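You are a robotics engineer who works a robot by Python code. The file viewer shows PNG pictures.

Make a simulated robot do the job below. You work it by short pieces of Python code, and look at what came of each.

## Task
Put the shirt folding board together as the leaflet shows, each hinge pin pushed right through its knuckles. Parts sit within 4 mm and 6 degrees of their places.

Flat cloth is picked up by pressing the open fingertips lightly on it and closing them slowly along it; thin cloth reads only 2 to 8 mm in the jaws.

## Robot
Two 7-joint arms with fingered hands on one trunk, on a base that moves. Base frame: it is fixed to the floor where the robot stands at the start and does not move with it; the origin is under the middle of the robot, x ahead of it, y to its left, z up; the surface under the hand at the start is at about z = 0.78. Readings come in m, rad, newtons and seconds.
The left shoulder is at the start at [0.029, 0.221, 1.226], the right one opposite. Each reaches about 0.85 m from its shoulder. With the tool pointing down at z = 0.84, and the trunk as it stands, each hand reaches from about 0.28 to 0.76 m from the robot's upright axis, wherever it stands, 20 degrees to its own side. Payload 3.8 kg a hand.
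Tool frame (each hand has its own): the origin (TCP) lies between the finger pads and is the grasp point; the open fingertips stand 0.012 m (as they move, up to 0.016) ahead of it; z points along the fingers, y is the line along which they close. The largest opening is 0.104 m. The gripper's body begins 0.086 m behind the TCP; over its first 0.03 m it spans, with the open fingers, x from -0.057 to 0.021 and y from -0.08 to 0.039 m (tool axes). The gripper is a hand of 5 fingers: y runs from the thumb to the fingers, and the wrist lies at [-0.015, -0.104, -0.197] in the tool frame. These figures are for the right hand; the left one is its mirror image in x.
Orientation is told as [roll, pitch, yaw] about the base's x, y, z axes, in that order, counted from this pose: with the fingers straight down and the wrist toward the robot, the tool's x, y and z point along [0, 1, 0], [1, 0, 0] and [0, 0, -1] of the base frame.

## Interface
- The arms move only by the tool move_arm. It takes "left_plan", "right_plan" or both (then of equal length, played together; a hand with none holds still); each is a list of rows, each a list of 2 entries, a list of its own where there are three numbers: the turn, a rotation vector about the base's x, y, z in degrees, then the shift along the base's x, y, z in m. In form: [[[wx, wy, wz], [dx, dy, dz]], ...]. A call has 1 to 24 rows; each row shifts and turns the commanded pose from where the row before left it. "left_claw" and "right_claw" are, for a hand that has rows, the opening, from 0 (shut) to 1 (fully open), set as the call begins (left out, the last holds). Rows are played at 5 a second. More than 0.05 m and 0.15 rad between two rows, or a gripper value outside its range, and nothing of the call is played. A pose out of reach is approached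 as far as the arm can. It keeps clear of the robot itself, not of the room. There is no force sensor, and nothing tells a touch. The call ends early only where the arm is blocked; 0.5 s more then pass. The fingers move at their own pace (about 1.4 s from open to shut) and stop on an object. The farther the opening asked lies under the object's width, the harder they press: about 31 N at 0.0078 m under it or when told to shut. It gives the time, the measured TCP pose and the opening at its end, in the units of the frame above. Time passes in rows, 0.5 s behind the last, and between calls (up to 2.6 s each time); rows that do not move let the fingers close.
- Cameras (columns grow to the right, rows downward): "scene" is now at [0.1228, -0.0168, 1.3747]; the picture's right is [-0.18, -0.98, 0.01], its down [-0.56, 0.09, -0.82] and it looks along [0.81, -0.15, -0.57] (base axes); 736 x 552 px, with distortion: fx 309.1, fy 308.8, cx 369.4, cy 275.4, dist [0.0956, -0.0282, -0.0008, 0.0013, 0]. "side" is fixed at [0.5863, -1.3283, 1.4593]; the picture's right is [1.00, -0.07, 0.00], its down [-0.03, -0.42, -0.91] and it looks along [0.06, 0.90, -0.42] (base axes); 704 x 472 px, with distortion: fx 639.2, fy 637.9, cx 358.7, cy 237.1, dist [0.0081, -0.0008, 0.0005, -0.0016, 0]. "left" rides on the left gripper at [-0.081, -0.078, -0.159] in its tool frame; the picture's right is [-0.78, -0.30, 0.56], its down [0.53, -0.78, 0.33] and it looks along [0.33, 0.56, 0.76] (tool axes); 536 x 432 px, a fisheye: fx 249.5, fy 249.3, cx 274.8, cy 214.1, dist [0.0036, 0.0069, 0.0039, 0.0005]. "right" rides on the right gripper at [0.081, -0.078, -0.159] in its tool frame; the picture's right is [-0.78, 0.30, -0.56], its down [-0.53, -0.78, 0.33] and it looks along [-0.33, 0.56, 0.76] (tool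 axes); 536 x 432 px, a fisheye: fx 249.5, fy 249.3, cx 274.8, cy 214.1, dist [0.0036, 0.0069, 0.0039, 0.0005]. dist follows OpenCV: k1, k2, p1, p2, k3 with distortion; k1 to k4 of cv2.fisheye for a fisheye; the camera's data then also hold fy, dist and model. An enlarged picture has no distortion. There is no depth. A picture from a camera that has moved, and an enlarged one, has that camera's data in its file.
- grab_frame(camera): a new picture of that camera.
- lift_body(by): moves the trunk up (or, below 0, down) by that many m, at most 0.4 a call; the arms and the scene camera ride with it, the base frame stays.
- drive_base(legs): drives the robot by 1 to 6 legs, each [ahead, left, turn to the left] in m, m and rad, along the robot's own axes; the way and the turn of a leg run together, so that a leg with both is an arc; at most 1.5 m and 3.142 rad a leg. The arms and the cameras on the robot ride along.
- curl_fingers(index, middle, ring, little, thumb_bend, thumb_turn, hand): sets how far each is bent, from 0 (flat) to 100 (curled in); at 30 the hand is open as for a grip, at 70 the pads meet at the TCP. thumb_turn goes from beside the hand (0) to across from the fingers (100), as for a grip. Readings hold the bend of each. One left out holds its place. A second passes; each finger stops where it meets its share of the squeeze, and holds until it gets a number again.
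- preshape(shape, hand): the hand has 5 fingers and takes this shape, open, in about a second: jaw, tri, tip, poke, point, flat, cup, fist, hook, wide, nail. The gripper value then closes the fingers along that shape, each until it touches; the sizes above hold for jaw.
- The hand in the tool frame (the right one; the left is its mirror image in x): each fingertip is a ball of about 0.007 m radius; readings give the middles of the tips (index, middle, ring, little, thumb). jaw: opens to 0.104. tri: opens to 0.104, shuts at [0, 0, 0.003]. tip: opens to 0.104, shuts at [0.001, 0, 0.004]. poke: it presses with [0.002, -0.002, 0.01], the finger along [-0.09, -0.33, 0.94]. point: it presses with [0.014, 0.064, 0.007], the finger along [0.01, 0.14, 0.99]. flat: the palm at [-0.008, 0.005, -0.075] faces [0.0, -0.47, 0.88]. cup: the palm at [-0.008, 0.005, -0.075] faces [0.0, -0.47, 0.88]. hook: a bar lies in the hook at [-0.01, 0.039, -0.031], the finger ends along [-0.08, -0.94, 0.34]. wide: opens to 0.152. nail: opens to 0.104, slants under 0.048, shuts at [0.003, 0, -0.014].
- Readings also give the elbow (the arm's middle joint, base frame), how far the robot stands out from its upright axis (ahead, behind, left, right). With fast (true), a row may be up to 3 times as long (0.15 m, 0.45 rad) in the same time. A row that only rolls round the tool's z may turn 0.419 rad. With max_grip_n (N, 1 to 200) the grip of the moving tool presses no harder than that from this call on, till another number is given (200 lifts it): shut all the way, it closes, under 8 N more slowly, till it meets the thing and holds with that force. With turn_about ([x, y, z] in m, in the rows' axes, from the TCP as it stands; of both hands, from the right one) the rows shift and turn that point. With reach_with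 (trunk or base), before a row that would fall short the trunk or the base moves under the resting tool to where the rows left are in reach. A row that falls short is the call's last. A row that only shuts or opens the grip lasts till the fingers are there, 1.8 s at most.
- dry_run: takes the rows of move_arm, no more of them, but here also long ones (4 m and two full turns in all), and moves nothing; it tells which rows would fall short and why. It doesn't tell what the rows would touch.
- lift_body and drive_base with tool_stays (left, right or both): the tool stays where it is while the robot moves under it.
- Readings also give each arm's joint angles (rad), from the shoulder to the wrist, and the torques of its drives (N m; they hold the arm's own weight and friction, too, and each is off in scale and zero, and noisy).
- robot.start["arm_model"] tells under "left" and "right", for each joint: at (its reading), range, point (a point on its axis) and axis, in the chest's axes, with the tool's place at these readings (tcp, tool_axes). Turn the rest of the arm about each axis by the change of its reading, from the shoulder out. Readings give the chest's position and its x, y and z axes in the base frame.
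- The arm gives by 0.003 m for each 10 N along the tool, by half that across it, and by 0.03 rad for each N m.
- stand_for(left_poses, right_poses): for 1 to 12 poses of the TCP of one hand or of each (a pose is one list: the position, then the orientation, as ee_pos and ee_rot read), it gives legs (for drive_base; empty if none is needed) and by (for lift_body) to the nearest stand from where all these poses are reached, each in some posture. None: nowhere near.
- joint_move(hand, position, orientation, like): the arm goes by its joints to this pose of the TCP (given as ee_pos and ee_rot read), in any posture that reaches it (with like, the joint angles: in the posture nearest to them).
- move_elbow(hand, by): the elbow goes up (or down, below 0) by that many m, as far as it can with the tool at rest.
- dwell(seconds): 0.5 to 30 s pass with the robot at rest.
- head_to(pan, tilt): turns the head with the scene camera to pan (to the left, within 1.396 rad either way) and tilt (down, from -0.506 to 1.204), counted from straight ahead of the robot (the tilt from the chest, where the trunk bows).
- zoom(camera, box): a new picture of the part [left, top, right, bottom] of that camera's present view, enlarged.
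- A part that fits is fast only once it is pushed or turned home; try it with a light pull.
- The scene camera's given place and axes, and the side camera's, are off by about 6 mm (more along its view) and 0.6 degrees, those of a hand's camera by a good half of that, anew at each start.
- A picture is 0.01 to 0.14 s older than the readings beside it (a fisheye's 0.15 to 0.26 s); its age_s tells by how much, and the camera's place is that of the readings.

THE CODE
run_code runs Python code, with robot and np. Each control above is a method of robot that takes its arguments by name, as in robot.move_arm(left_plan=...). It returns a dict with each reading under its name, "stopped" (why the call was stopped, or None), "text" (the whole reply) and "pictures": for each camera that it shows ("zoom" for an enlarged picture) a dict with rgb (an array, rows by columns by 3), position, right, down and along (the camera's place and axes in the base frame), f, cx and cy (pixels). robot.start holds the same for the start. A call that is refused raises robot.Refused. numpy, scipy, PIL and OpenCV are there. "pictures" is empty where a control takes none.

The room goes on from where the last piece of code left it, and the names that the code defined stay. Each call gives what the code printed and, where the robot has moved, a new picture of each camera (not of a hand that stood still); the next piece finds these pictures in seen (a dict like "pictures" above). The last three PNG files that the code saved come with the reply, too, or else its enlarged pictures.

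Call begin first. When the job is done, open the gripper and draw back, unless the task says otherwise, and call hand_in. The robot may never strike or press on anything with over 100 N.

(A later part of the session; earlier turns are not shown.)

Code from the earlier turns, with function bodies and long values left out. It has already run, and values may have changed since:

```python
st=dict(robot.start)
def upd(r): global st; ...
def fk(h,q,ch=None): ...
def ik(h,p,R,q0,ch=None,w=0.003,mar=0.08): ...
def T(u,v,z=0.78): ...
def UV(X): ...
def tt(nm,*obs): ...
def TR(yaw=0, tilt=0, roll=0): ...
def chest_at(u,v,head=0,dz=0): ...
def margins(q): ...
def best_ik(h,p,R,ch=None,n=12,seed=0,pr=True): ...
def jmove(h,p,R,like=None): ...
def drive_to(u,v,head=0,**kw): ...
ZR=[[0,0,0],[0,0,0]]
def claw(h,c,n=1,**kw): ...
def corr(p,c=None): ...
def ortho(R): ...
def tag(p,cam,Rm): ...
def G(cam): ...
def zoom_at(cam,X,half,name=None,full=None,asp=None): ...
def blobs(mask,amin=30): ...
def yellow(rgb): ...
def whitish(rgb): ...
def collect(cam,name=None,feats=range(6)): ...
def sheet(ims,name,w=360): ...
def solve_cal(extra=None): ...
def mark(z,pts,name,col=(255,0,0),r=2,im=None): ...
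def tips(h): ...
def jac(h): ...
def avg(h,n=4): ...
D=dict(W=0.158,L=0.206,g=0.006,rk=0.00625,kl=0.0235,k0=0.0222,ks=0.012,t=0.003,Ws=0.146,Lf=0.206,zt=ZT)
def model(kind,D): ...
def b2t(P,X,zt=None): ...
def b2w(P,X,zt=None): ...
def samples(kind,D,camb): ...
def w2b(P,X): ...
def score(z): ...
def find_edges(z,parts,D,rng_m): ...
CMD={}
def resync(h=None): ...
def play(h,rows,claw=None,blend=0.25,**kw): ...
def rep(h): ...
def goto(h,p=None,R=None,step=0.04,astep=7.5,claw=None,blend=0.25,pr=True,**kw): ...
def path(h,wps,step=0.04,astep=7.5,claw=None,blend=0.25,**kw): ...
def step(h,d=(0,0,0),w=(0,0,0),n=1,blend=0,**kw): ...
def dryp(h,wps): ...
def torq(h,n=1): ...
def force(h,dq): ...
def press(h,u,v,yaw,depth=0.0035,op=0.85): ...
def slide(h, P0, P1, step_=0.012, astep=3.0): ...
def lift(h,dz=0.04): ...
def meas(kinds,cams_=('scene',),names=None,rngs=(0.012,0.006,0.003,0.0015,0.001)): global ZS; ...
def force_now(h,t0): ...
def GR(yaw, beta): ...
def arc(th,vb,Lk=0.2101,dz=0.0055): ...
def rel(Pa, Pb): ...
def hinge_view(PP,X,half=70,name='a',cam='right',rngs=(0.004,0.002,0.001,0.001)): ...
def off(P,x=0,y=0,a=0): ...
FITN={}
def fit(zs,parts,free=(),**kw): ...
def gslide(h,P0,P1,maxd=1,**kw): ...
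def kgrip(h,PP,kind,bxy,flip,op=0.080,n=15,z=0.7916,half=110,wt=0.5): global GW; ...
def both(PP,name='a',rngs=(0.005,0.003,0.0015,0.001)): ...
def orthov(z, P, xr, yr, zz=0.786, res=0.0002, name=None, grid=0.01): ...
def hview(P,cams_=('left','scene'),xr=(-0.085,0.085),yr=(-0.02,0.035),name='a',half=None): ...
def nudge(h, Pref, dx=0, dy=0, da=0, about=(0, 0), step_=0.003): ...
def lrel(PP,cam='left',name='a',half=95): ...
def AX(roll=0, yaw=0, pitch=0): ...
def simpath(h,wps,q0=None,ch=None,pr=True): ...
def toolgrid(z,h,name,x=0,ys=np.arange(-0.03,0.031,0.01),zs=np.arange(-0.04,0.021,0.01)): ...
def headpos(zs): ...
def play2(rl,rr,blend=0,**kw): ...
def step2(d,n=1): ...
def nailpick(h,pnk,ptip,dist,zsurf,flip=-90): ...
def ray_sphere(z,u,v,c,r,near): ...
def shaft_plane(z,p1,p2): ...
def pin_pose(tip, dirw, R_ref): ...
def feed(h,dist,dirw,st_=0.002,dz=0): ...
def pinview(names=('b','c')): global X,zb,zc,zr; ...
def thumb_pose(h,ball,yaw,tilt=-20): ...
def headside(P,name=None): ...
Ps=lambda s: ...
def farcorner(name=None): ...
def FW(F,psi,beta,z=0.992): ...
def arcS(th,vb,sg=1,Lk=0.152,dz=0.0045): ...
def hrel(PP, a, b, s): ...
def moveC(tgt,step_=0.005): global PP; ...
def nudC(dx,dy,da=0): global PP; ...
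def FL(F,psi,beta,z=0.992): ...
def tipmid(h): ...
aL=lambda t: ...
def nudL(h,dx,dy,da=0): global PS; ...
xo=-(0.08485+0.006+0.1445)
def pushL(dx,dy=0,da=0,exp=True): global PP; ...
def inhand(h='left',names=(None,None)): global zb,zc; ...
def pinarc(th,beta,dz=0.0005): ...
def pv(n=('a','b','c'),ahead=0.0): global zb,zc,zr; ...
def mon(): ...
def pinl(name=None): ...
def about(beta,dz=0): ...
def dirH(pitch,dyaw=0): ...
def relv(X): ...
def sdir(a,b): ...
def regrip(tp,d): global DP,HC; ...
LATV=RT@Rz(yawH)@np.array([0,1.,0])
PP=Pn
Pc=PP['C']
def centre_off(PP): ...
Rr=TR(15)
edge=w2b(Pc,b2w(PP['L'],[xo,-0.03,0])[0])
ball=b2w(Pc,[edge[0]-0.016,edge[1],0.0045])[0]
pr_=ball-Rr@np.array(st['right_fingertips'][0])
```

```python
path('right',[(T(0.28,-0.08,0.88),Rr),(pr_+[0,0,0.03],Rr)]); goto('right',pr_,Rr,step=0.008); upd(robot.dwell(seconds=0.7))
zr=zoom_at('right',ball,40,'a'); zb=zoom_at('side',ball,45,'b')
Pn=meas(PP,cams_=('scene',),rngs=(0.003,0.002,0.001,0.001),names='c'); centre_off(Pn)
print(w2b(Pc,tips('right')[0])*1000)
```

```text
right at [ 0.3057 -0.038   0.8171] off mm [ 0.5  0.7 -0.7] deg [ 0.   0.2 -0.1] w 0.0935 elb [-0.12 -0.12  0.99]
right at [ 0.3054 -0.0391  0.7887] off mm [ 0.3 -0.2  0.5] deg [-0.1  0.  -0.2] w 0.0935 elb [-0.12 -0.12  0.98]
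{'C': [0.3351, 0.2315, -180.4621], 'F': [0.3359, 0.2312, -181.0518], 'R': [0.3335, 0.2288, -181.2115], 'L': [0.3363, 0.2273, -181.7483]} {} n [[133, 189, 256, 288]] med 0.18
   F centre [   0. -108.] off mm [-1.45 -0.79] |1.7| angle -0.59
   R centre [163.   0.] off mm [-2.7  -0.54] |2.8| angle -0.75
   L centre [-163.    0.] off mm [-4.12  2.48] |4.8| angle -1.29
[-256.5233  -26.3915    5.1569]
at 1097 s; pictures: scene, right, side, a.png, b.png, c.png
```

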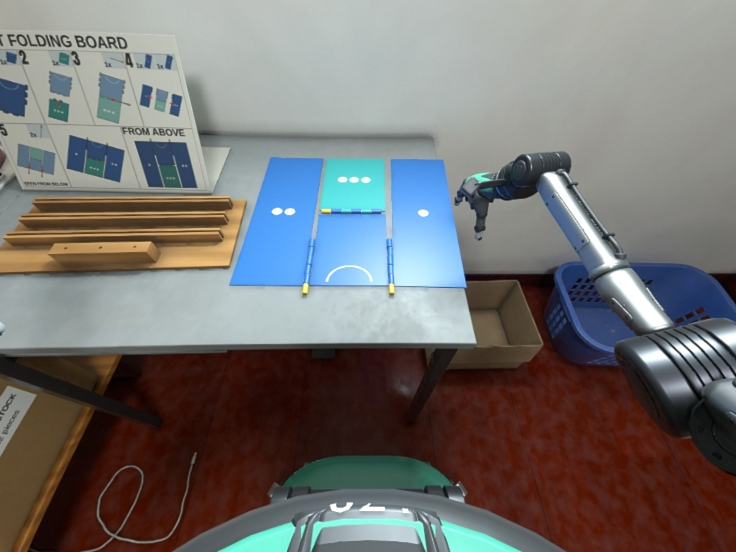

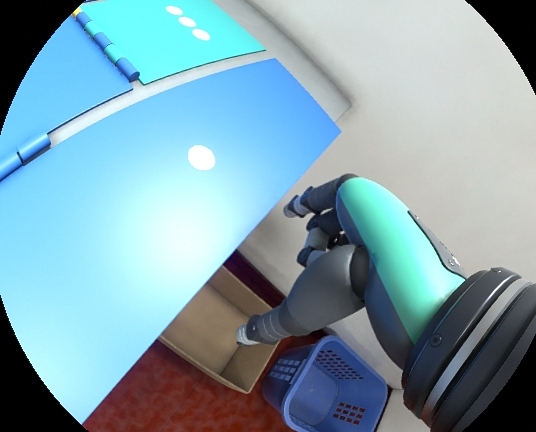

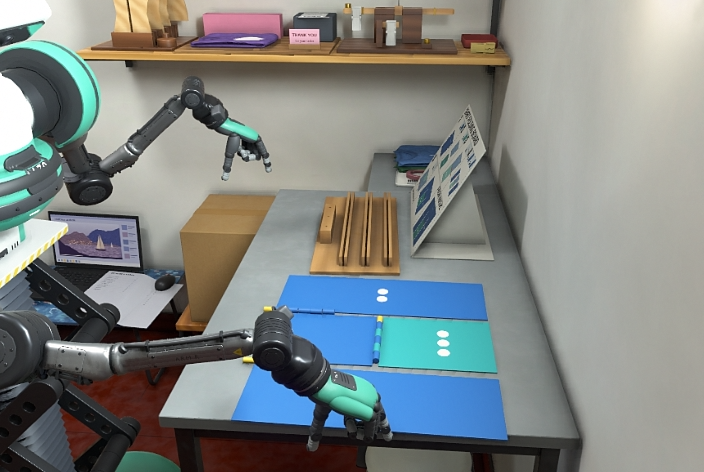

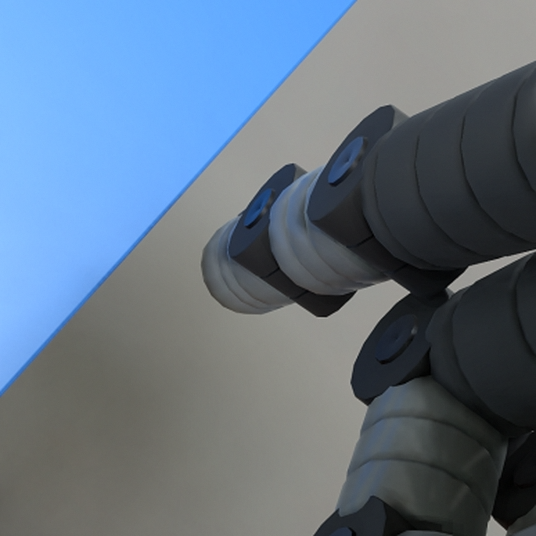

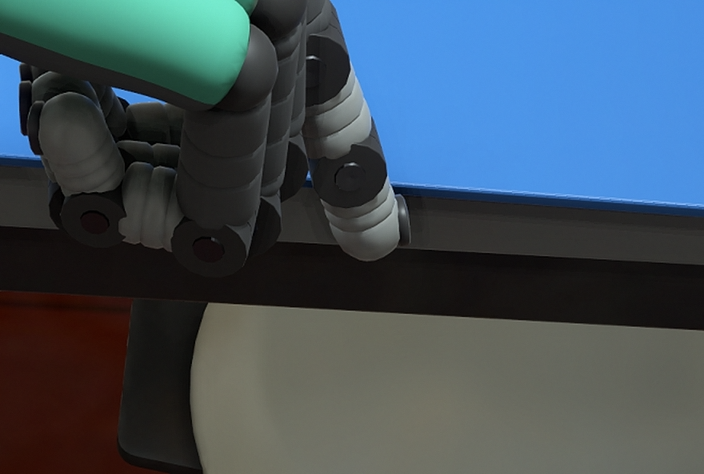

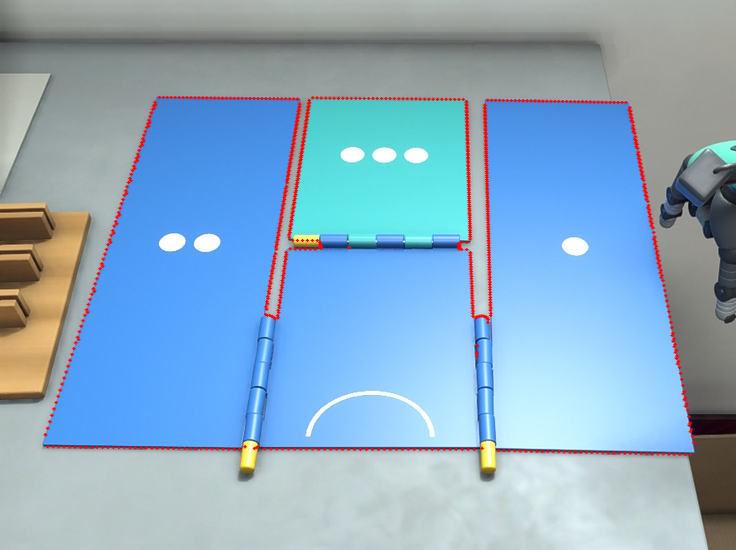

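```python
def coff(PP,k):
    m=model(k,D)[0]; c=np.array([np.mean(m[:2]),np.mean(m[2:]),0]); return ((w2b(PP['C'],b2w(PP[k],c)[0])-c)*1000)[:2]
PP=Pn
feed('right',0.006,LATV,st_=0.002,dz=-0.002)
for i in range(10):
    PP=meas(PP,cams_=('scene',),rngs=(0.003,0.002,0.001,0.001)); centre_off(PP)
    if min(FITN[k] for k in PP)<80: print('bad fit'); break
    if coff(PP,'L')[0]>-0.8: break
    feed('right',0.0012,LATV,st_=0.0012)
zr=zoom_at('right',ball,40,'a')
```

```text
right at [ 0.3058 -0.0354  0.7864] off mm [ 0.6 -2.5  0.2] deg [ 0.1  0.1 -0.1] w 0.0935 elb [-0.12 -0.11  0.99]
{'C': [0.335, 0.2315, -180.3969], 'F': [0.3357, 0.2312, -181.0474], 'R': [0.3334, 0.2288, -181.2146], 'L': [0.3362, 0.2273, -181.7503]} {} n [[133, 188, 241, 296]] med 0.18
   F centre [   0. -108.] off mm [-1.61 -0.68] |1.7| angle -0.65
   R centre [163.   0.] off mm [-2.78 -0.73] |2.9| angle -0.82
   L centre [-163.    0.] off mm [-4.15  2.64] |4.9| angle -1.35
right at [ 0.3055 -0.0318  0.7868] off mm [ 0.2 -0.1  0.6] deg [ 0.1  0.  -0.2] w 0.0935 elb [-0.12 -0.12  0.98]
{'C': [0.335, 0.2315, -180.4093], 'F': [0.3357, 0.2311, -181.0566], 'R': [0.3334, 0.2288, -181.2156], 'L': [0.3362, 0.2273, -181.757]} {} n [[132, 188, 241, 289]] med 0.18
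   F centre [   0. -108.] off mm [-1.59 -0.71] |1.7| angle -0.65
   R centre [163.   0.] off mm [-2.77 -0.71] |2.9| angle -0.81
   L centre [-163.    0.] off mm [-4.14  2.61] |4.9| angle -1.35
right at [ 0.3045 -0.0314  0.7855] off mm [-0.7 -0.9 -0.7] deg [ 0.1  0.1 -0.2] w 0.0935 elb [-0.12 -0.11  0.98]
{'C': [0.335, 0.2315, -180.411], 'F': [0.3357, 0.2311, -181.0514], 'R': [0.3334, 0.2287, -181.2174], 'L': [0.3363, 0.2273, -181.7682]} {} n [[133, 188, 242, 294]] med 0.18
   F centre [   0. -108.] off mm [-1.57 -0.71] |1.7| angle -0.64
   R centre [163.   0.] off mm [-2.76 -0.71] |2.8| angle -0.81
   L centre [-163.    0.] off mm [-4.11  2.6 ] |4.9| angle -1.36
right at [ 0.3057 -0.03    0.7867] off mm [ 0.4 -0.7  0.5] deg [ 0.1  0.  -0.2] w 0.0935 elb [-0.12 -0.12  0.98]
{'C': [0.3349, 0.2315, -180.4992], 'F': [0.3357, 0.2312, -181.0495], 'R': [0.3334, 0.2288, -181.214], 'L': [0.3358, 0.2281, -181.6026]} {} n [[131, 188, 241, 297]] med 0.18
   F centre [   0. -108.] off mm [-1.41 -0.83] |1.6| angle -0.55
   R centre [163.   0.] off mm [-2.75 -0.57] |2.8| angle -0.71
   L centre [-163.    0.] off mm [-3.42  2.19] |4.1| angle -1.10
right at [ 0.305  -0.0294  0.7856] off mm [-0.3 -1.3 -0.6] deg [ 0.1  0.  -0.2] w 0.0923 elb [-0.12 -0.11  0.98]
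{'C': [0.3347, 0.2313, -180.6169], 'F': [0.3357, 0.2312, -181.0563], 'R': [0.3334, 0.2288, -181.2142], 'L': [0.3348, 0.2298, -181.2432]} {} n [[133, 188, 241, 284]] med 0.18
   F centre [   0. -108.] off mm [-0.92 -1.01] |1.4| angle -0.44
   R centre [163.   0.] off mm [-2.48 -0.42] |2.5| angle -0.60
   L centre [-163.    0.] off mm [-1.47  1.64] |2.2| angle -0.63
right at [ 0.3048 -0.0279  0.7854] off mm [-0.5 -1.  -0.8] deg [ 0.1  0.  -0.2] w 0.0955 elb [-0.12 -0.11  0.99]
{'C': [0.3346, 0.2312, -180.8061], 'F': [0.3359, 0.2311, -181.0575], 'R': [0.3335, 0.2288, -181.2166], 'L': [0.3344, 0.2306, -181.078]} {} n [[133, 189, 254, 292]] med 0.19
   F centre [   0. -108.] off mm [-0.46 -1.25] |1.3| angle -0.25
   R centre [163.   0.] off mm [-2.34 -0.06] |2.3| angle -0.41
   L centre [-163.    0.] off mm [-0.57  1.06] |1.2| angle -0.27
at 1105 s; pictures: scene, right, side, a.png
```

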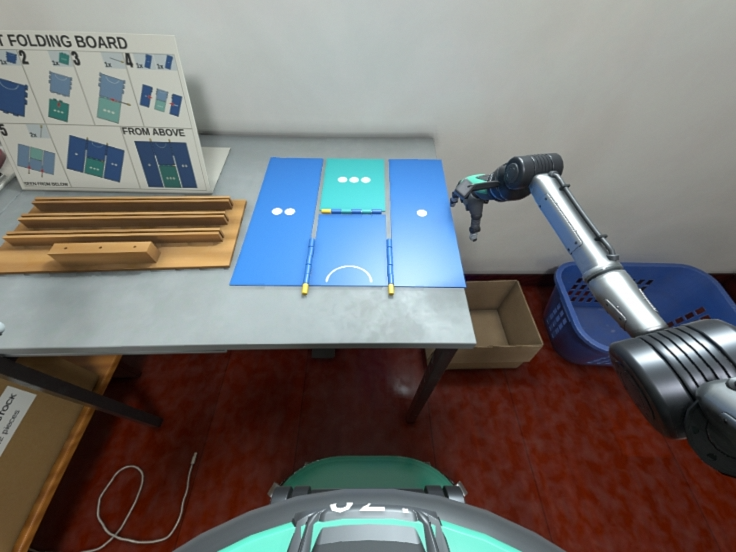

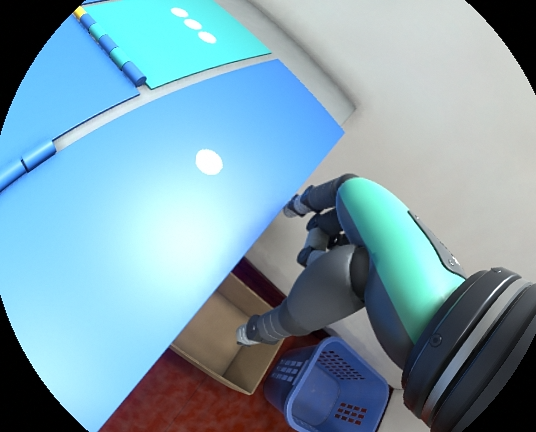

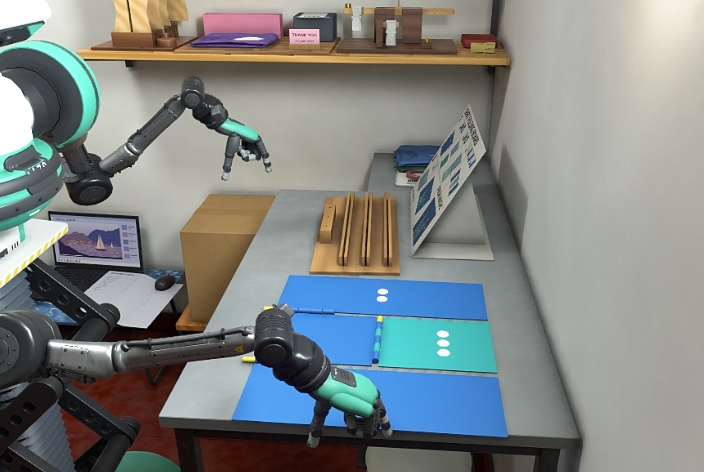

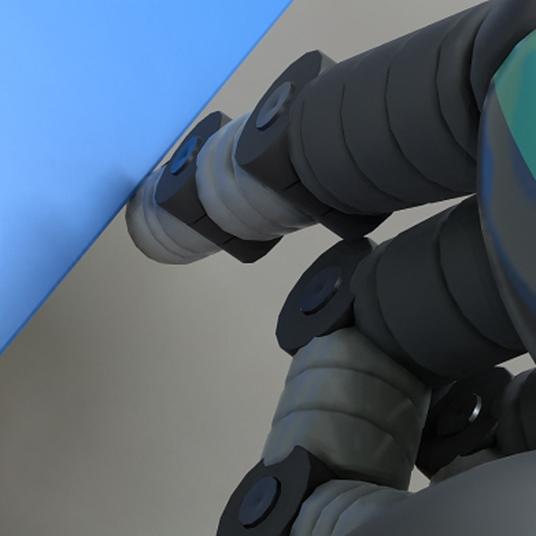

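```python
feed('right',-0.015,LATV,st_=0.004)
path('right',[(CMD['right'][0]+[0,0,0.06]-LATV*0.01,Rr),(T(0.2,-0.15,0.93),TR(20)),(T(0.04,-0.25,0.97),TR(20))])
upd(robot.dwell(seconds=1.0))
PP=meas(PP,cams_=('scene','side'),rngs=(0.003,0.002,0.001,0.001)); Pc=PP['C']; centre_off(PP)
hrel(PP,'C','L',-1); hrel(PP,'C','R',1)
hview(Pc,cams_=('scene','side'),xr=(-0.11,0.11),yr=(-0.03,0.03),name='a')
hview(Pc,cams_=('scene','side'),xr=(-0.11,0.11),yr=(0.175,0.245),name='b')
zs=zoom_at('scene',b2w(Pc,[0,0.11,0])[0],70,'c')
```

```text
right at [ 0.3051 -0.0414  0.787 ] off mm [0.  0.5 0.8] deg [ 0.1  0.  -0.2] w 0.0958 elb [-0.12 -0.12  0.98]
right at [ 0.0401 -0.2497  0.97  ] off mm [ 0.1  0.2 -0. ] deg [-0.  -0.2  0.1] w 0.0958 elb [-0.33 -0.24  1.  ]
{'C': [0.3348, 0.2311, -180.7106], 'F': [0.3358, 0.2314, -181.0411], 'R': [0.334, 0.2289, -181.1817], 'L': [0.335, 0.2306, -181.0726]} {} n [[133, 188, 249, 286], [138, 155, 254, 242]] med 0.25
   F centre [   0. -108.] off mm [-0.36 -0.96] |1.0| angle -0.33
   R centre [163.   0.] off mm [-2.3  -0.57] |2.4| angle -0.47
   L centre [-163.    0.] off mm [-0.5   0.89] |1.0| angle -0.36
  L in C: dx neck 0.75 dx inner 0.15 dy 0.39 da -0.36
  R in C: dx neck -0.67 dx inner -1.46 dy 0.07 da -0.47
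scene camera in board frame [-0.041  0.555  0.519]
side camera in board frame [-0.989 -0.047  0.678]
scene camera in board frame [-0.041  0.555  0.519]
side camera in board frame [-0.989 -0.047  0.678]
at 1110 s; pictures: scene, right, side, a.png, b.png, c.png
```

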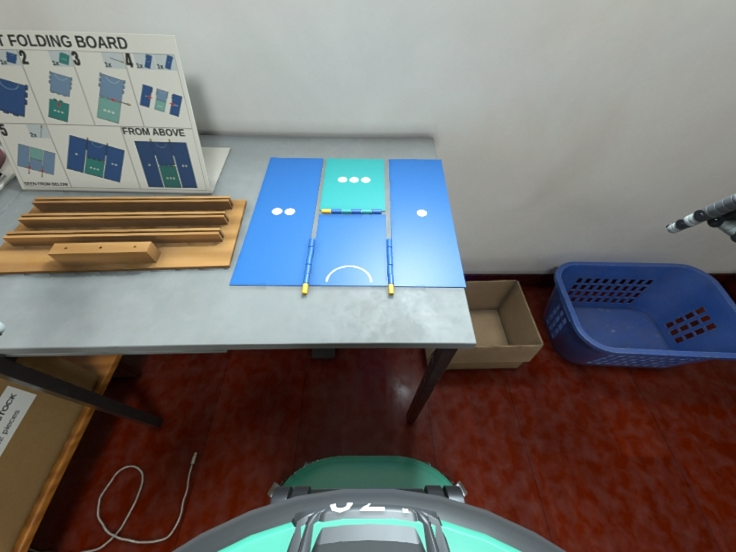

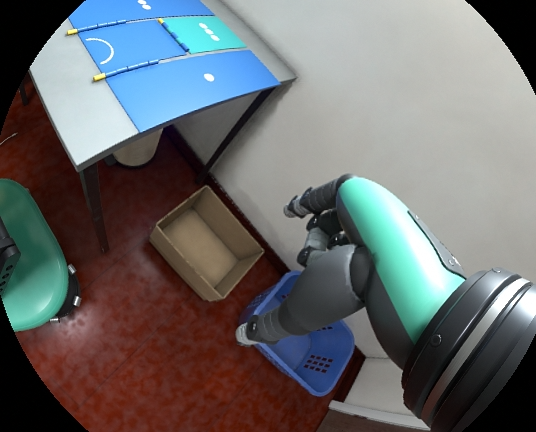

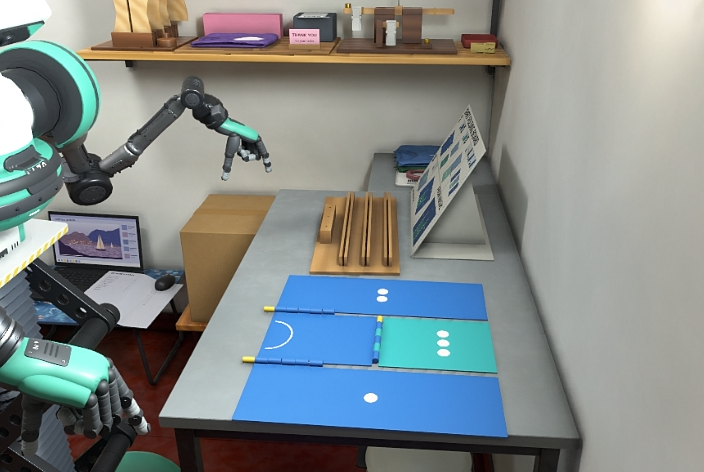

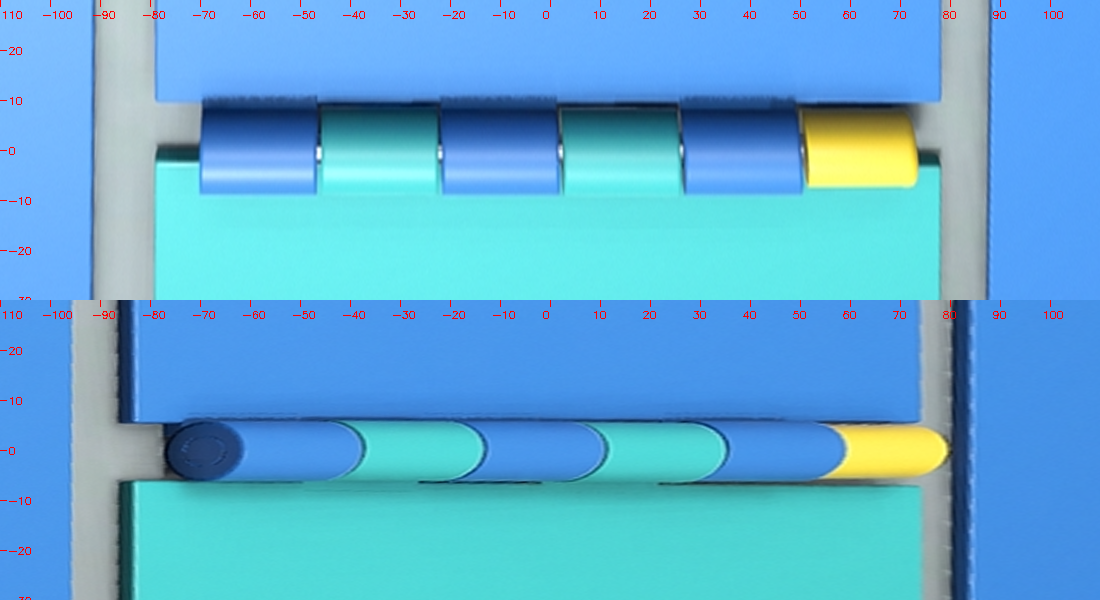

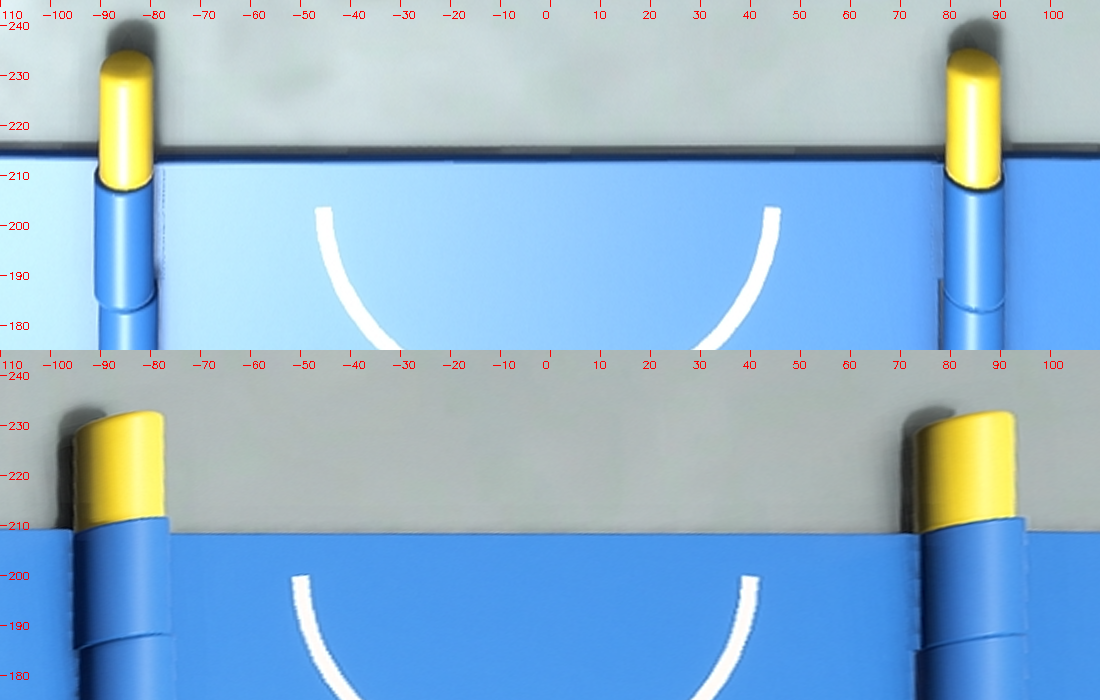

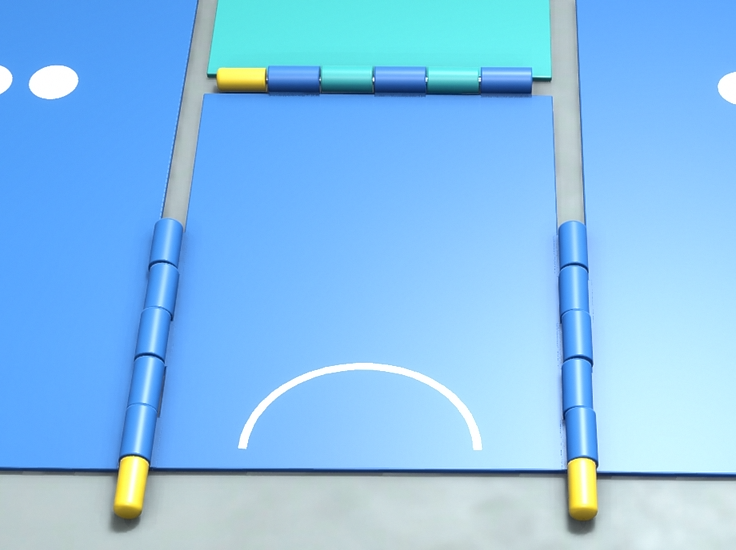

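```python
Rl=TR(0,12)
ball=b2w(Pc,[0.135,-0.02,0.003+0.007])[0]
pl_=ball-Rl@np.array(st['left_fingertips'][0]); print(UV(pl_),UV(np.array(st['left_fingertips'])@Rl.T+pl_))
wps=[(T(0.12,0.45,0.95),TR(10)),(pl_+[0,0,0.08],Rl),(pl_+[0,0,0.012],Rl)]
dryp('left',wps+[(pl_-[0,0,0.004],Rl)])
```

```text
[0.3049 0.3657 0.8039] [[0.3565 0.3659 0.79  ]
 [0.3107 0.3744 0.8513]
 [0.3096 0.3907 0.8593]
 [0.3104 0.4019 0.8664]
 [0.2509 0.3655 0.8124]]
every row is in reach
at 1110 s; pictures: scene, side
```

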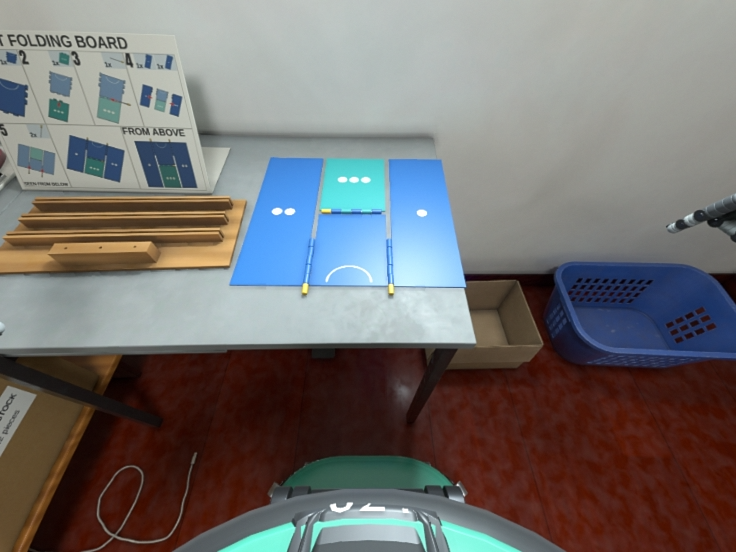

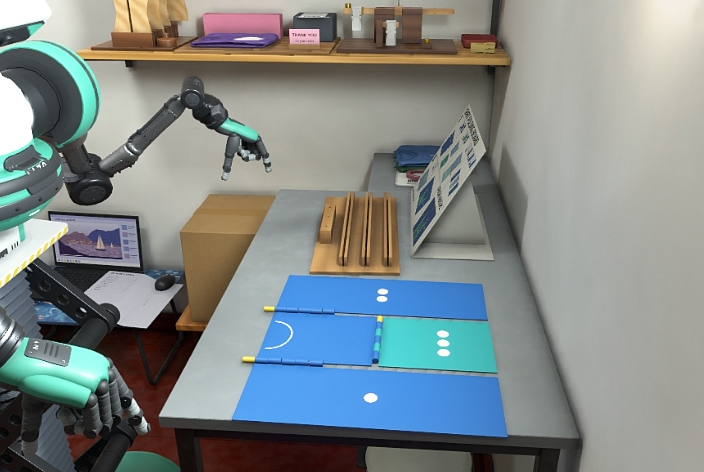

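```python
path('left',wps); upd(robot.dwell(seconds=0.5))
PM=meas(PP,cams_=('side',),rngs=(0.003,0.002,0.001,0.001)); centre_off(PM)
goto('left',pl_+[0,0,0.006],Rl,step=0.002,blend=0); t0=torq('left',2)
for i in range(12):
    step('left',(0,0,-0.001)); f=force_now('left',t0); print((w2b(Pc,tips('left')[0])*1000).round(1),UV(CMD['left'][0])[2].round(4),f,st['left_bend'][0])
    if f[2]>2.8: break
zb=zoom_at('side',ball,30,'a'); zl=zoom_at('left',ball,45,'b')
Q=meas(PM,cams_=('side',),rngs=(0.003,0.002,0.001,0.001)); centre_off(Q)
```

```text
left at [0.3025 0.3655 0.8162] off mm [-1.7 -0.2  0.2] deg [ 0.1 -0.1  0.1] w 0.0919 elb [-0.07  0.47  1.01]
{'C': [0.335, 0.2312, -180.6615], 'F': [0.3357, 0.2316, -180.7712], 'R': [0.3347, 0.2294, -180.9788], 'L': [0.3346, 0.231, -180.9276]} {} n [[134, 154, 249, 238]] med 0.2
   F centre [   0. -108.] off mm [ 0.24 -0.68] |0.7| angle -0.11
   R centre [163.   0.] off mm [-1.8  -0.62] |1.9| angle -0.32
   L centre [-163.    0.] off mm [-0.18  1.18] |1.2| angle -0.27
left at [0.3051 0.3647 0.8078] off mm [ 0.2 -1.  -2.1] deg [ 0.2 -0.2  0.2] w 0.0919 elb [-0.08  0.46  1.01]
[134.1 -20.5  13.6] 0.8089 [-0.9  0.3  0.9] 34.0
[135.1 -19.8  13.6] 0.8079 [-0.7  0.1  0.3] 34.0
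[134.  -18.9  12.6] 0.8069 [ 0.3 -0.3 -0. ] 34.0
[135.8 -20.9  11.3] 0.8059 [0.4 0.3 0.5] 34.0
[135.6 -20.9  11.3] 0.8049 [ 1.1 -0.  -0.5] 34.0
[134.2 -19.6   9.7] 0.8039 [ 1.1  0.1 -0.2] 34.0
[133.5 -19.2   8.8] 0.8029 [-0.4 -0.4  3. ] 33.0
{'C': [0.335, 0.2312, -180.6556], 'F': [0.3357, 0.2316, -180.7894], 'R': [0.3346, 0.2295, -181.0166], 'L': [0.3346, 0.231, -180.9193]} {} n [[130, 153, 240, 236]] med 0.19
   F centre [   0. -108.] off mm [ 0.23 -0.65] |0.7| angle -0.13
   R centre [163.   0.] off mm [-1.7  -0.63] |1.8| angle -0.36
   L centre [-163.    0.] off mm [-0.16  1.19] |1.2| angle -0.26
at 1119 s; pictures: scene, left, side, a.png, b.png
```

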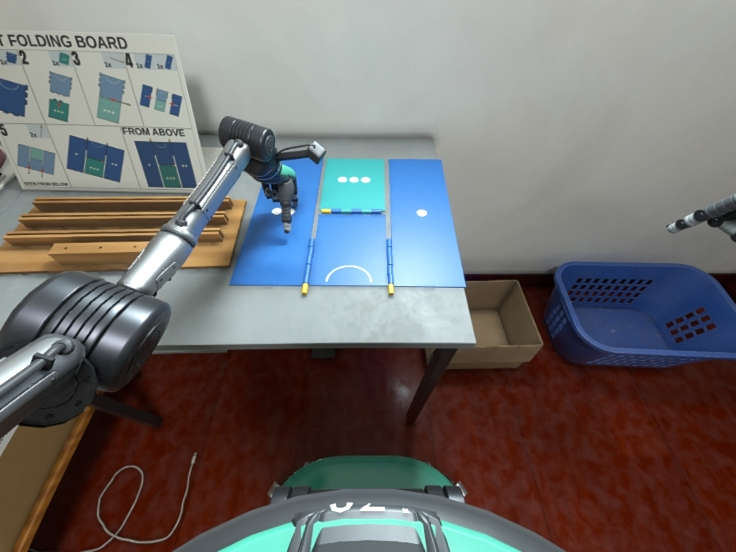

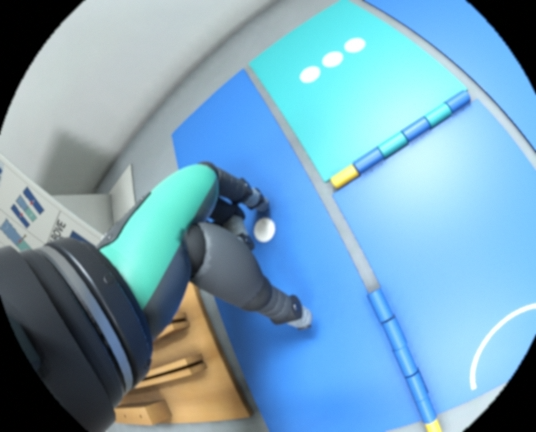

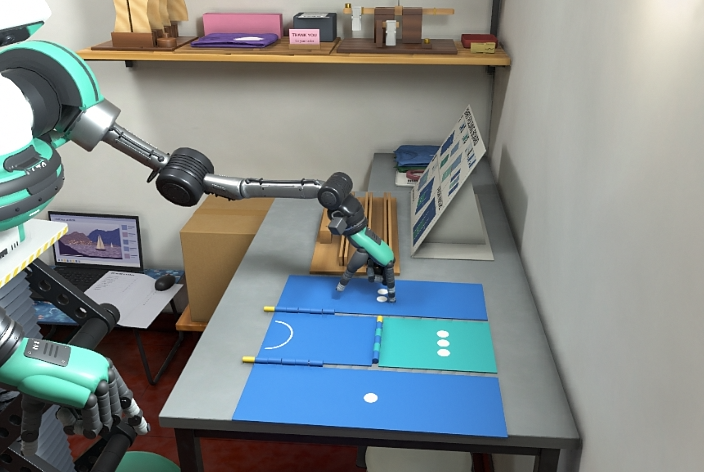

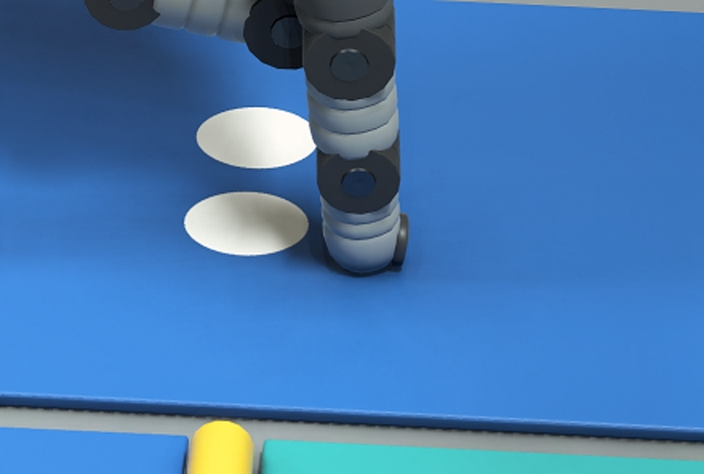

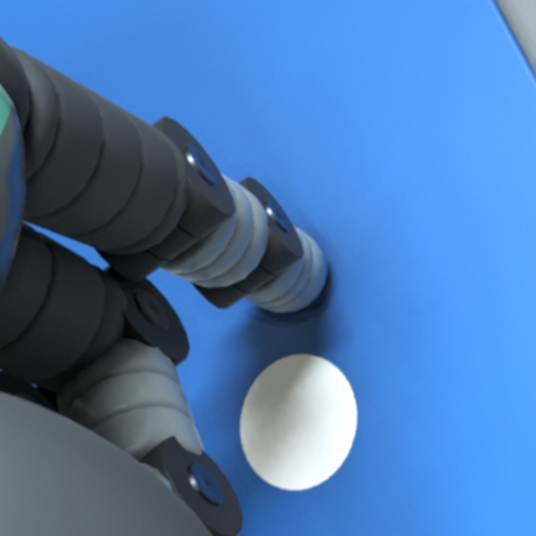

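```python
step('left',(0,0,-0.0007))
for i in range(7):
    feed('left',0.001,LATV,st_=0.001); Q=meas(Q,cams_=('side',),rngs=(0.003,0.002,0.001,0.001)); centre_off(Q); f=force_now('left',t0); print(f)
    if coff(Q,'R')[0]>-0.4 or abs(f).max()>12: break
lift('left',0.06)
path('left',[(T(0.15,0.45,0.95),TR(10)),(T(0.0,0.66,0.95),TR(35))])
upd(robot.dwell(seconds=1.0))
PP=meas(Q,cams_=('scene','side'),rngs=(0.003,0.002,0.001,0.001)); Pc=PP['C']; centre_off(PP)
hrel(PP,'C','L',-1); hrel(PP,'C','R',1)
hview(Pc,cams_=('scene','side'),xr=(-0.11,0.11),yr=(-0.03,0.03),name='a')
hview(Pc,cams_=('scene','side'),xr=(-0.11,0.11),yr=(0.175,0.245),name='b')
zs=zoom_at('scene',b2w(Pc,[0,0.02,0])[0],125,'c')
```

```text
left at [0.3051 0.3647 0.804 ] off mm [ 0.2 -2.   1.8] deg [ 0.1 -0.3  0.2] w 0.0955 elb [-0.08  0.46  1.01]
{'C': [0.335, 0.2312, -180.6423], 'F': [0.3357, 0.2316, -180.7834], 'R': [0.3345, 0.2295, -181.0292], 'L': [0.3346, 0.231, -180.9177]} {} n [[132, 153, 243, 236]] med 0.19
   F centre [   0. -108.] off mm [ 0.19 -0.65] |0.7| angle -0.14
   R centre [163.   0.] off mm [-1.67 -0.66] |1.8| angle -0.39
   L centre [-163.    0.] off mm [-0.17  1.22] |1.2| angle -0.28
[-0.5 -1.   4.5]
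left at [0.3052 0.3662 0.8025] off mm [ 0.3 -1.5  0.3] deg [ 0.1 -0.3  0.2] w 0.0952 elb [-0.08  0.46  1.01]
{'C': [0.335, 0.2312, -180.6464], 'F': [0.3357, 0.2316, -180.7828], 'R': [0.3346, 0.2295, -181.0219], 'L': [0.3346, 0.231, -180.9182]} {} n [[128, 154, 242, 236]] med 0.19
   F centre [   0. -108.] off mm [ 0.21 -0.64] |0.7| angle -0.14
   R centre [163.   0.] off mm [-1.66 -0.64] |1.8| angle -0.38
   L centre [-163.    0.] off mm [-0.16  1.22] |1.2| angle -0.27
[-0.4 -0.8  3.2]
left at [0.3055 0.3694 0.8029] off mm [0.6 0.8 0.7] deg [0.1 0.1 0.1] w 0.0978 elb [-0.08  0.46  1.01]
{'C': [0.335, 0.2312, -180.6467], 'F': [0.3357, 0.2316, -180.7828], 'R': [0.3346, 0.2295, -181.0059], 'L': [0.3346, 0.231, -180.919]} {} n [[129, 154, 241, 236]] med 0.19
   F centre [   0. -108.] off mm [ 0.2  -0.66] |0.7| angle -0.14
   R centre [163.   0.] off mm [-1.71 -0.68] |1.8| angle -0.36
   L centre [-163.    0.] off mm [-0.17  1.21] |1.2| angle -0.27
[-1.4  0.2  1.4]
left at [0.3057 0.3695 0.8029] off mm [ 0.8 -0.2  0.7] deg [0.2 0.1 0.2] w 0.0985 elb [-0.08  0.46  1.01]
{'C': [0.335, 0.2312, -180.6446], 'F': [0.3357, 0.2316, -180.784], 'R': [0.3346, 0.2295, -181.009], 'L': [0.3346, 0.231, -180.9184]} {} n [[129, 154, 245, 239]] med 0.19
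   F centre [   0. -108.] off mm [ 0.2  -0.65] |0.7| angle -0.14
   R centre [163.   0.] off mm [-1.71 -0.67] |1.8| angle -0.36
   L centre [-163.    0.] off mm [-0.17  1.22] |1.2| angle -0.27
[ 0.2 -0.2  1.4]
left at [0.3063 0.3701 0.8044] off mm [ 1.4 -0.6  2.2] deg [0.1 0.1 0.1] w 0.0978 elb [-0.07  0.46  1.01]
{'C': [0.335, 0.2312, -180.6423], 'F': [0.3357, 0.2316, -180.7828], 'R': [0.3346, 0.2295, -181.0058], 'L': [0.3346, 0.231, -180.9196]} {} n [[129, 153, 241, 236]] med 0.19
   F centre [   0. -108.] off mm [ 0.2  -0.65] |0.7| angle -0.14
   R centre [163.   0.] off mm [-1.72 -0.69] |1.9| angle -0.36
   L centre [-163.    0.] off mm [-0.17  1.22] |1.2| angle -0.28
[ 0.6 -0.9  0.8]
left at [0.3049 0.3718 0.8037] off mm [-0.1  0.1  1.5] deg [0.1 0.1 0.1] w 0.098 elb [-0.08  0.46  1.01]
{'C': [0.335, 0.2312, -180.6467], 'F': [0.3357, 0.2316, -180.7813], 'R': [0.3346, 0.2295, -181.0082], 'L': [0.3346, 0.231, -180.9201]} {} n [[129, 154, 244, 236]] med 0.19
   F centre [   0. -108.] off mm [ 0.21 -0.65] |0.7| angle -0.13
   R centre [163.   0.] off mm [-1.67 -0.67] |1.8| angle -0.36
   L centre [-163.    0.] off mm [-0.17  1.21] |1.2| angle -0.27
[ 0.2 -0.5  1.1]
left at [0.3044 0.3728 0.8034] off mm [-0.5  0.1  1.2] deg [0.1 0.1 0.1] w 0.098 elb [-0.08  0.46  1.01]
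{'C': [0.335, 0.2312, -180.6446], 'F': [0.3357, 0.2316, -180.7826], 'R': [0.3346, 0.2295, -181.014], 'L': [0.3346, 0.231, -180.9171]} {} n [[129, 154, 245, 236]] med 0.19
   F centre [   0. -108.] off mm [ 0.21 -0.65] |0.7| angle -0.14
   R centre [163.   0.] off mm [-1.63 -0.67] |1.8| angle -0.37
   L centre [-163.    0.] off mm [-0.17  1.22] |1.2| angle -0.27
[-0.2 -0.6  1.2]
left at [-0.001   0.6598  0.9494] off mm [-0.8 -0.1 -0.5] deg [-0.1  0.1 -0.1] w 0.0953 elb [-0.37  0.59  0.96]
{'C': [0.3348, 0.2311, -180.695], 'F': [0.3358, 0.2314, -181.0305], 'R': [0.3341, 0.2289, -181.1721], 'L': [0.335, 0.2306, -181.0689]} {} n [[131, 188, 253, 286], [132, 156, 252, 244]] med 0.24
   F centre [   0. -108.] off mm [-0.34 -0.92] |1.0| angle -0.34
   R centre [163.   0.] off mm [-2.23 -0.62] |2.3| angle -0.48
   L centre [-163.    0.] off mm [-0.49  0.94] |1.1| angle -0.37
  L in C: dx neck 0.81 dx inner 0.18 dy 0.42 da -0.37
  R in C: dx neck -0.57 dx inner -1.37 dy 0.02 da -0.48
scene camera in board frame [-0.041  0.555  0.519]
side camera in board frame [-0.989 -0.047  0.678]
scene camera in board frame [-0.041  0.555  0.519]
side camera in board frame [-0.989 -0.047  0.678]
at 1133 s; pictures: scene, left, side, a.png, b.png, c.png
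```

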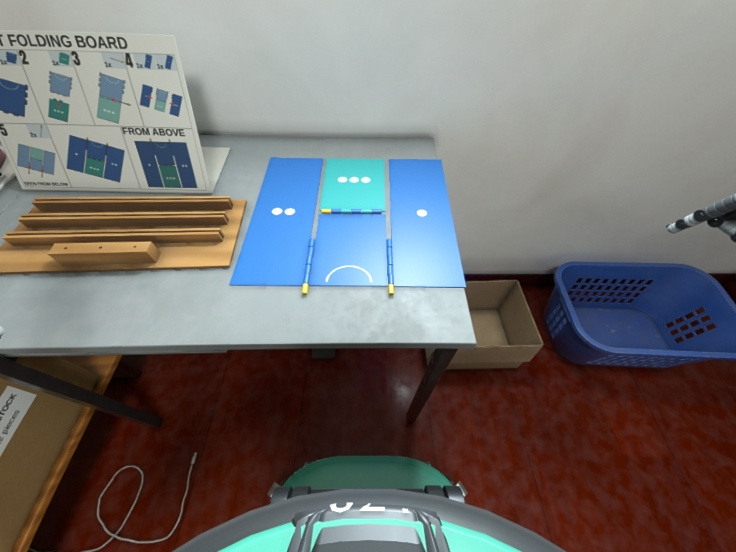

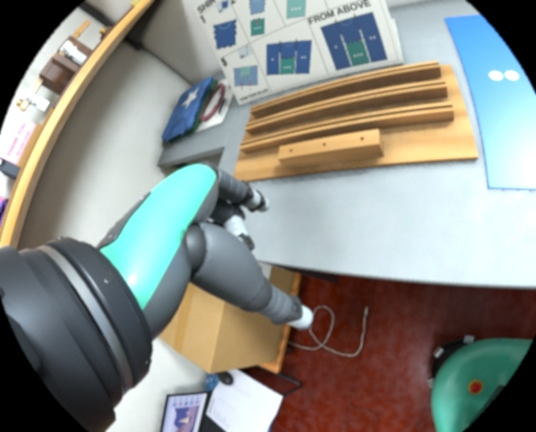

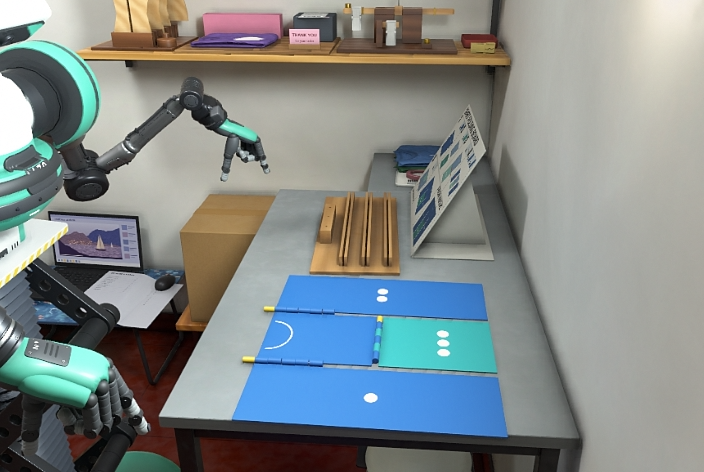

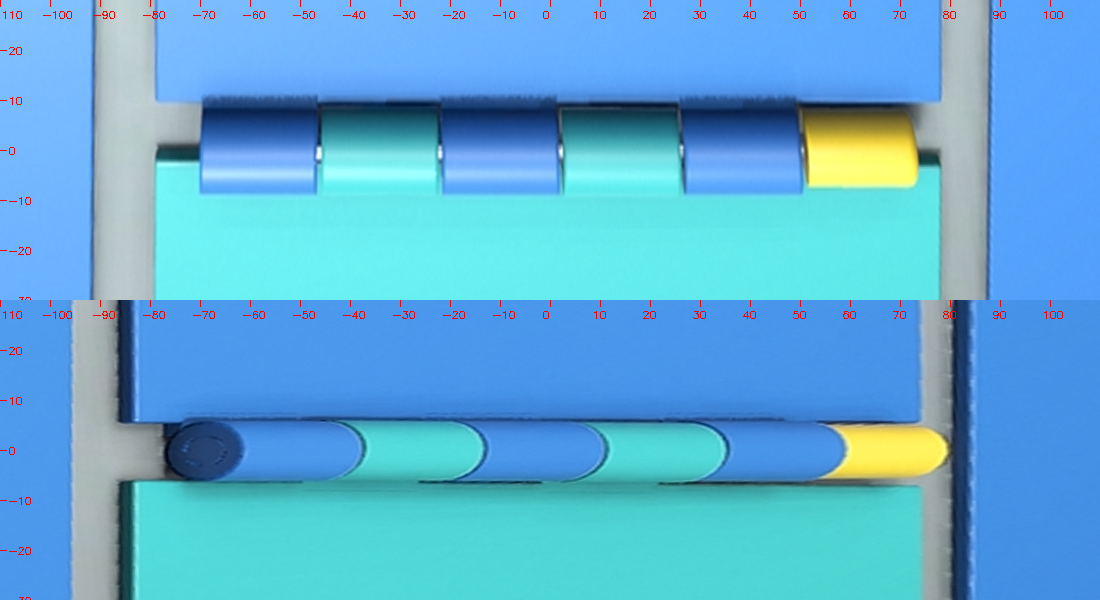

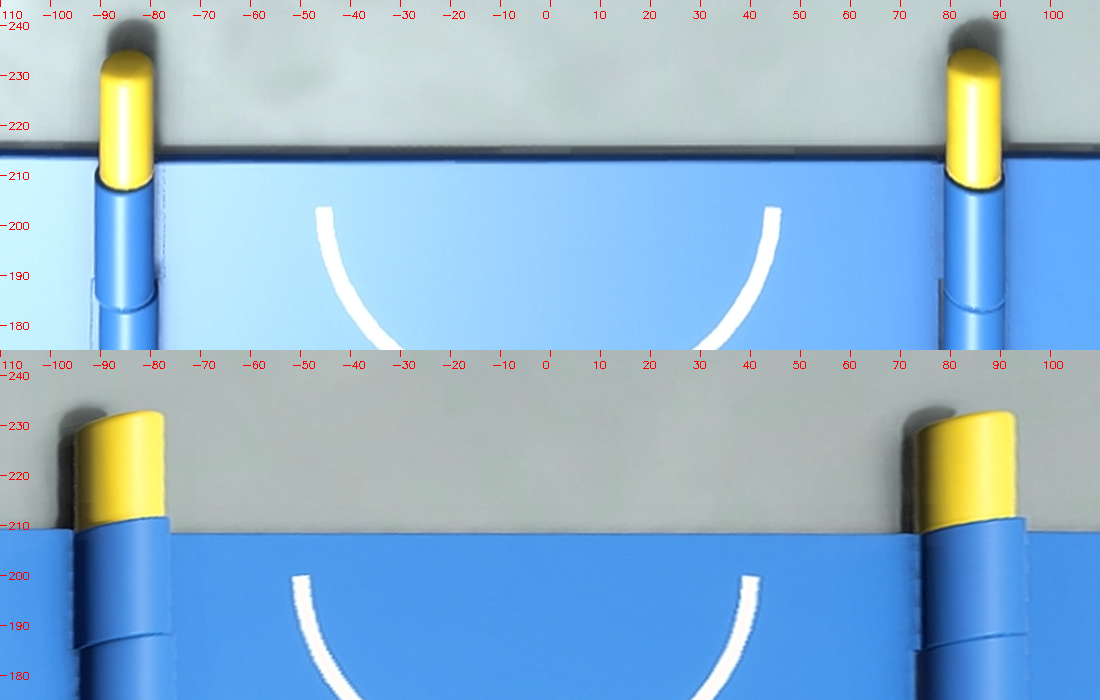

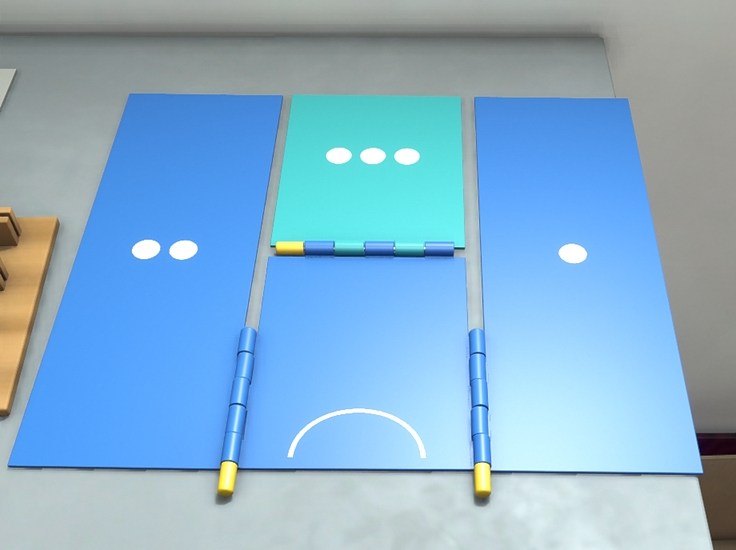

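```python
upd(robot.preshape(shape='poke',hand='left')); resync('left')
upd(robot.move_arm(left_plan=[ZR],max_grip_n=30)); print(st['left_shape'],st['left_fingertips'],st['left_bend'])
Rl=TR(0,-10)
ball=b2w(Pc,[0.135,-0.02,0.003+0.007])[0]
pl_=ball-Rl@np.array(st['left_fingertips'][0]); print(UV(pl_),UV(np.array(st['left_fingertips'])@Rl.T+pl_))
wps=[(T(0.15,0.45,0.95),TR(10)),(pl_+[0,0,0.08],Rl),(pl_+[0,0,0.012],Rl)]
dryp('left',wps+[(pl_-[0,0,0.004],Rl)])
```

```text
poke [[-0.002, 0.001, 0.0025], [0.0092, -0.0026, -0.0473], [0.0247, -0.0069, -0.0544], [0.0366, -0.0078, -0.0613], [-0.0064, -0.0029, -0.0413]] [71.0, 93.0, 95.0, 96.0, 100.0, 100.0]
[0.3551 0.3679 0.7923] [[0.3565 0.3659 0.79  ]
 [0.3443 0.3771 0.8384]
 [0.3388 0.3926 0.8447]
 [0.3367 0.4045 0.8513]
 [0.345  0.3615 0.8325]]
every row is in reach
at 1135 s; pictures: scene, left, side
```

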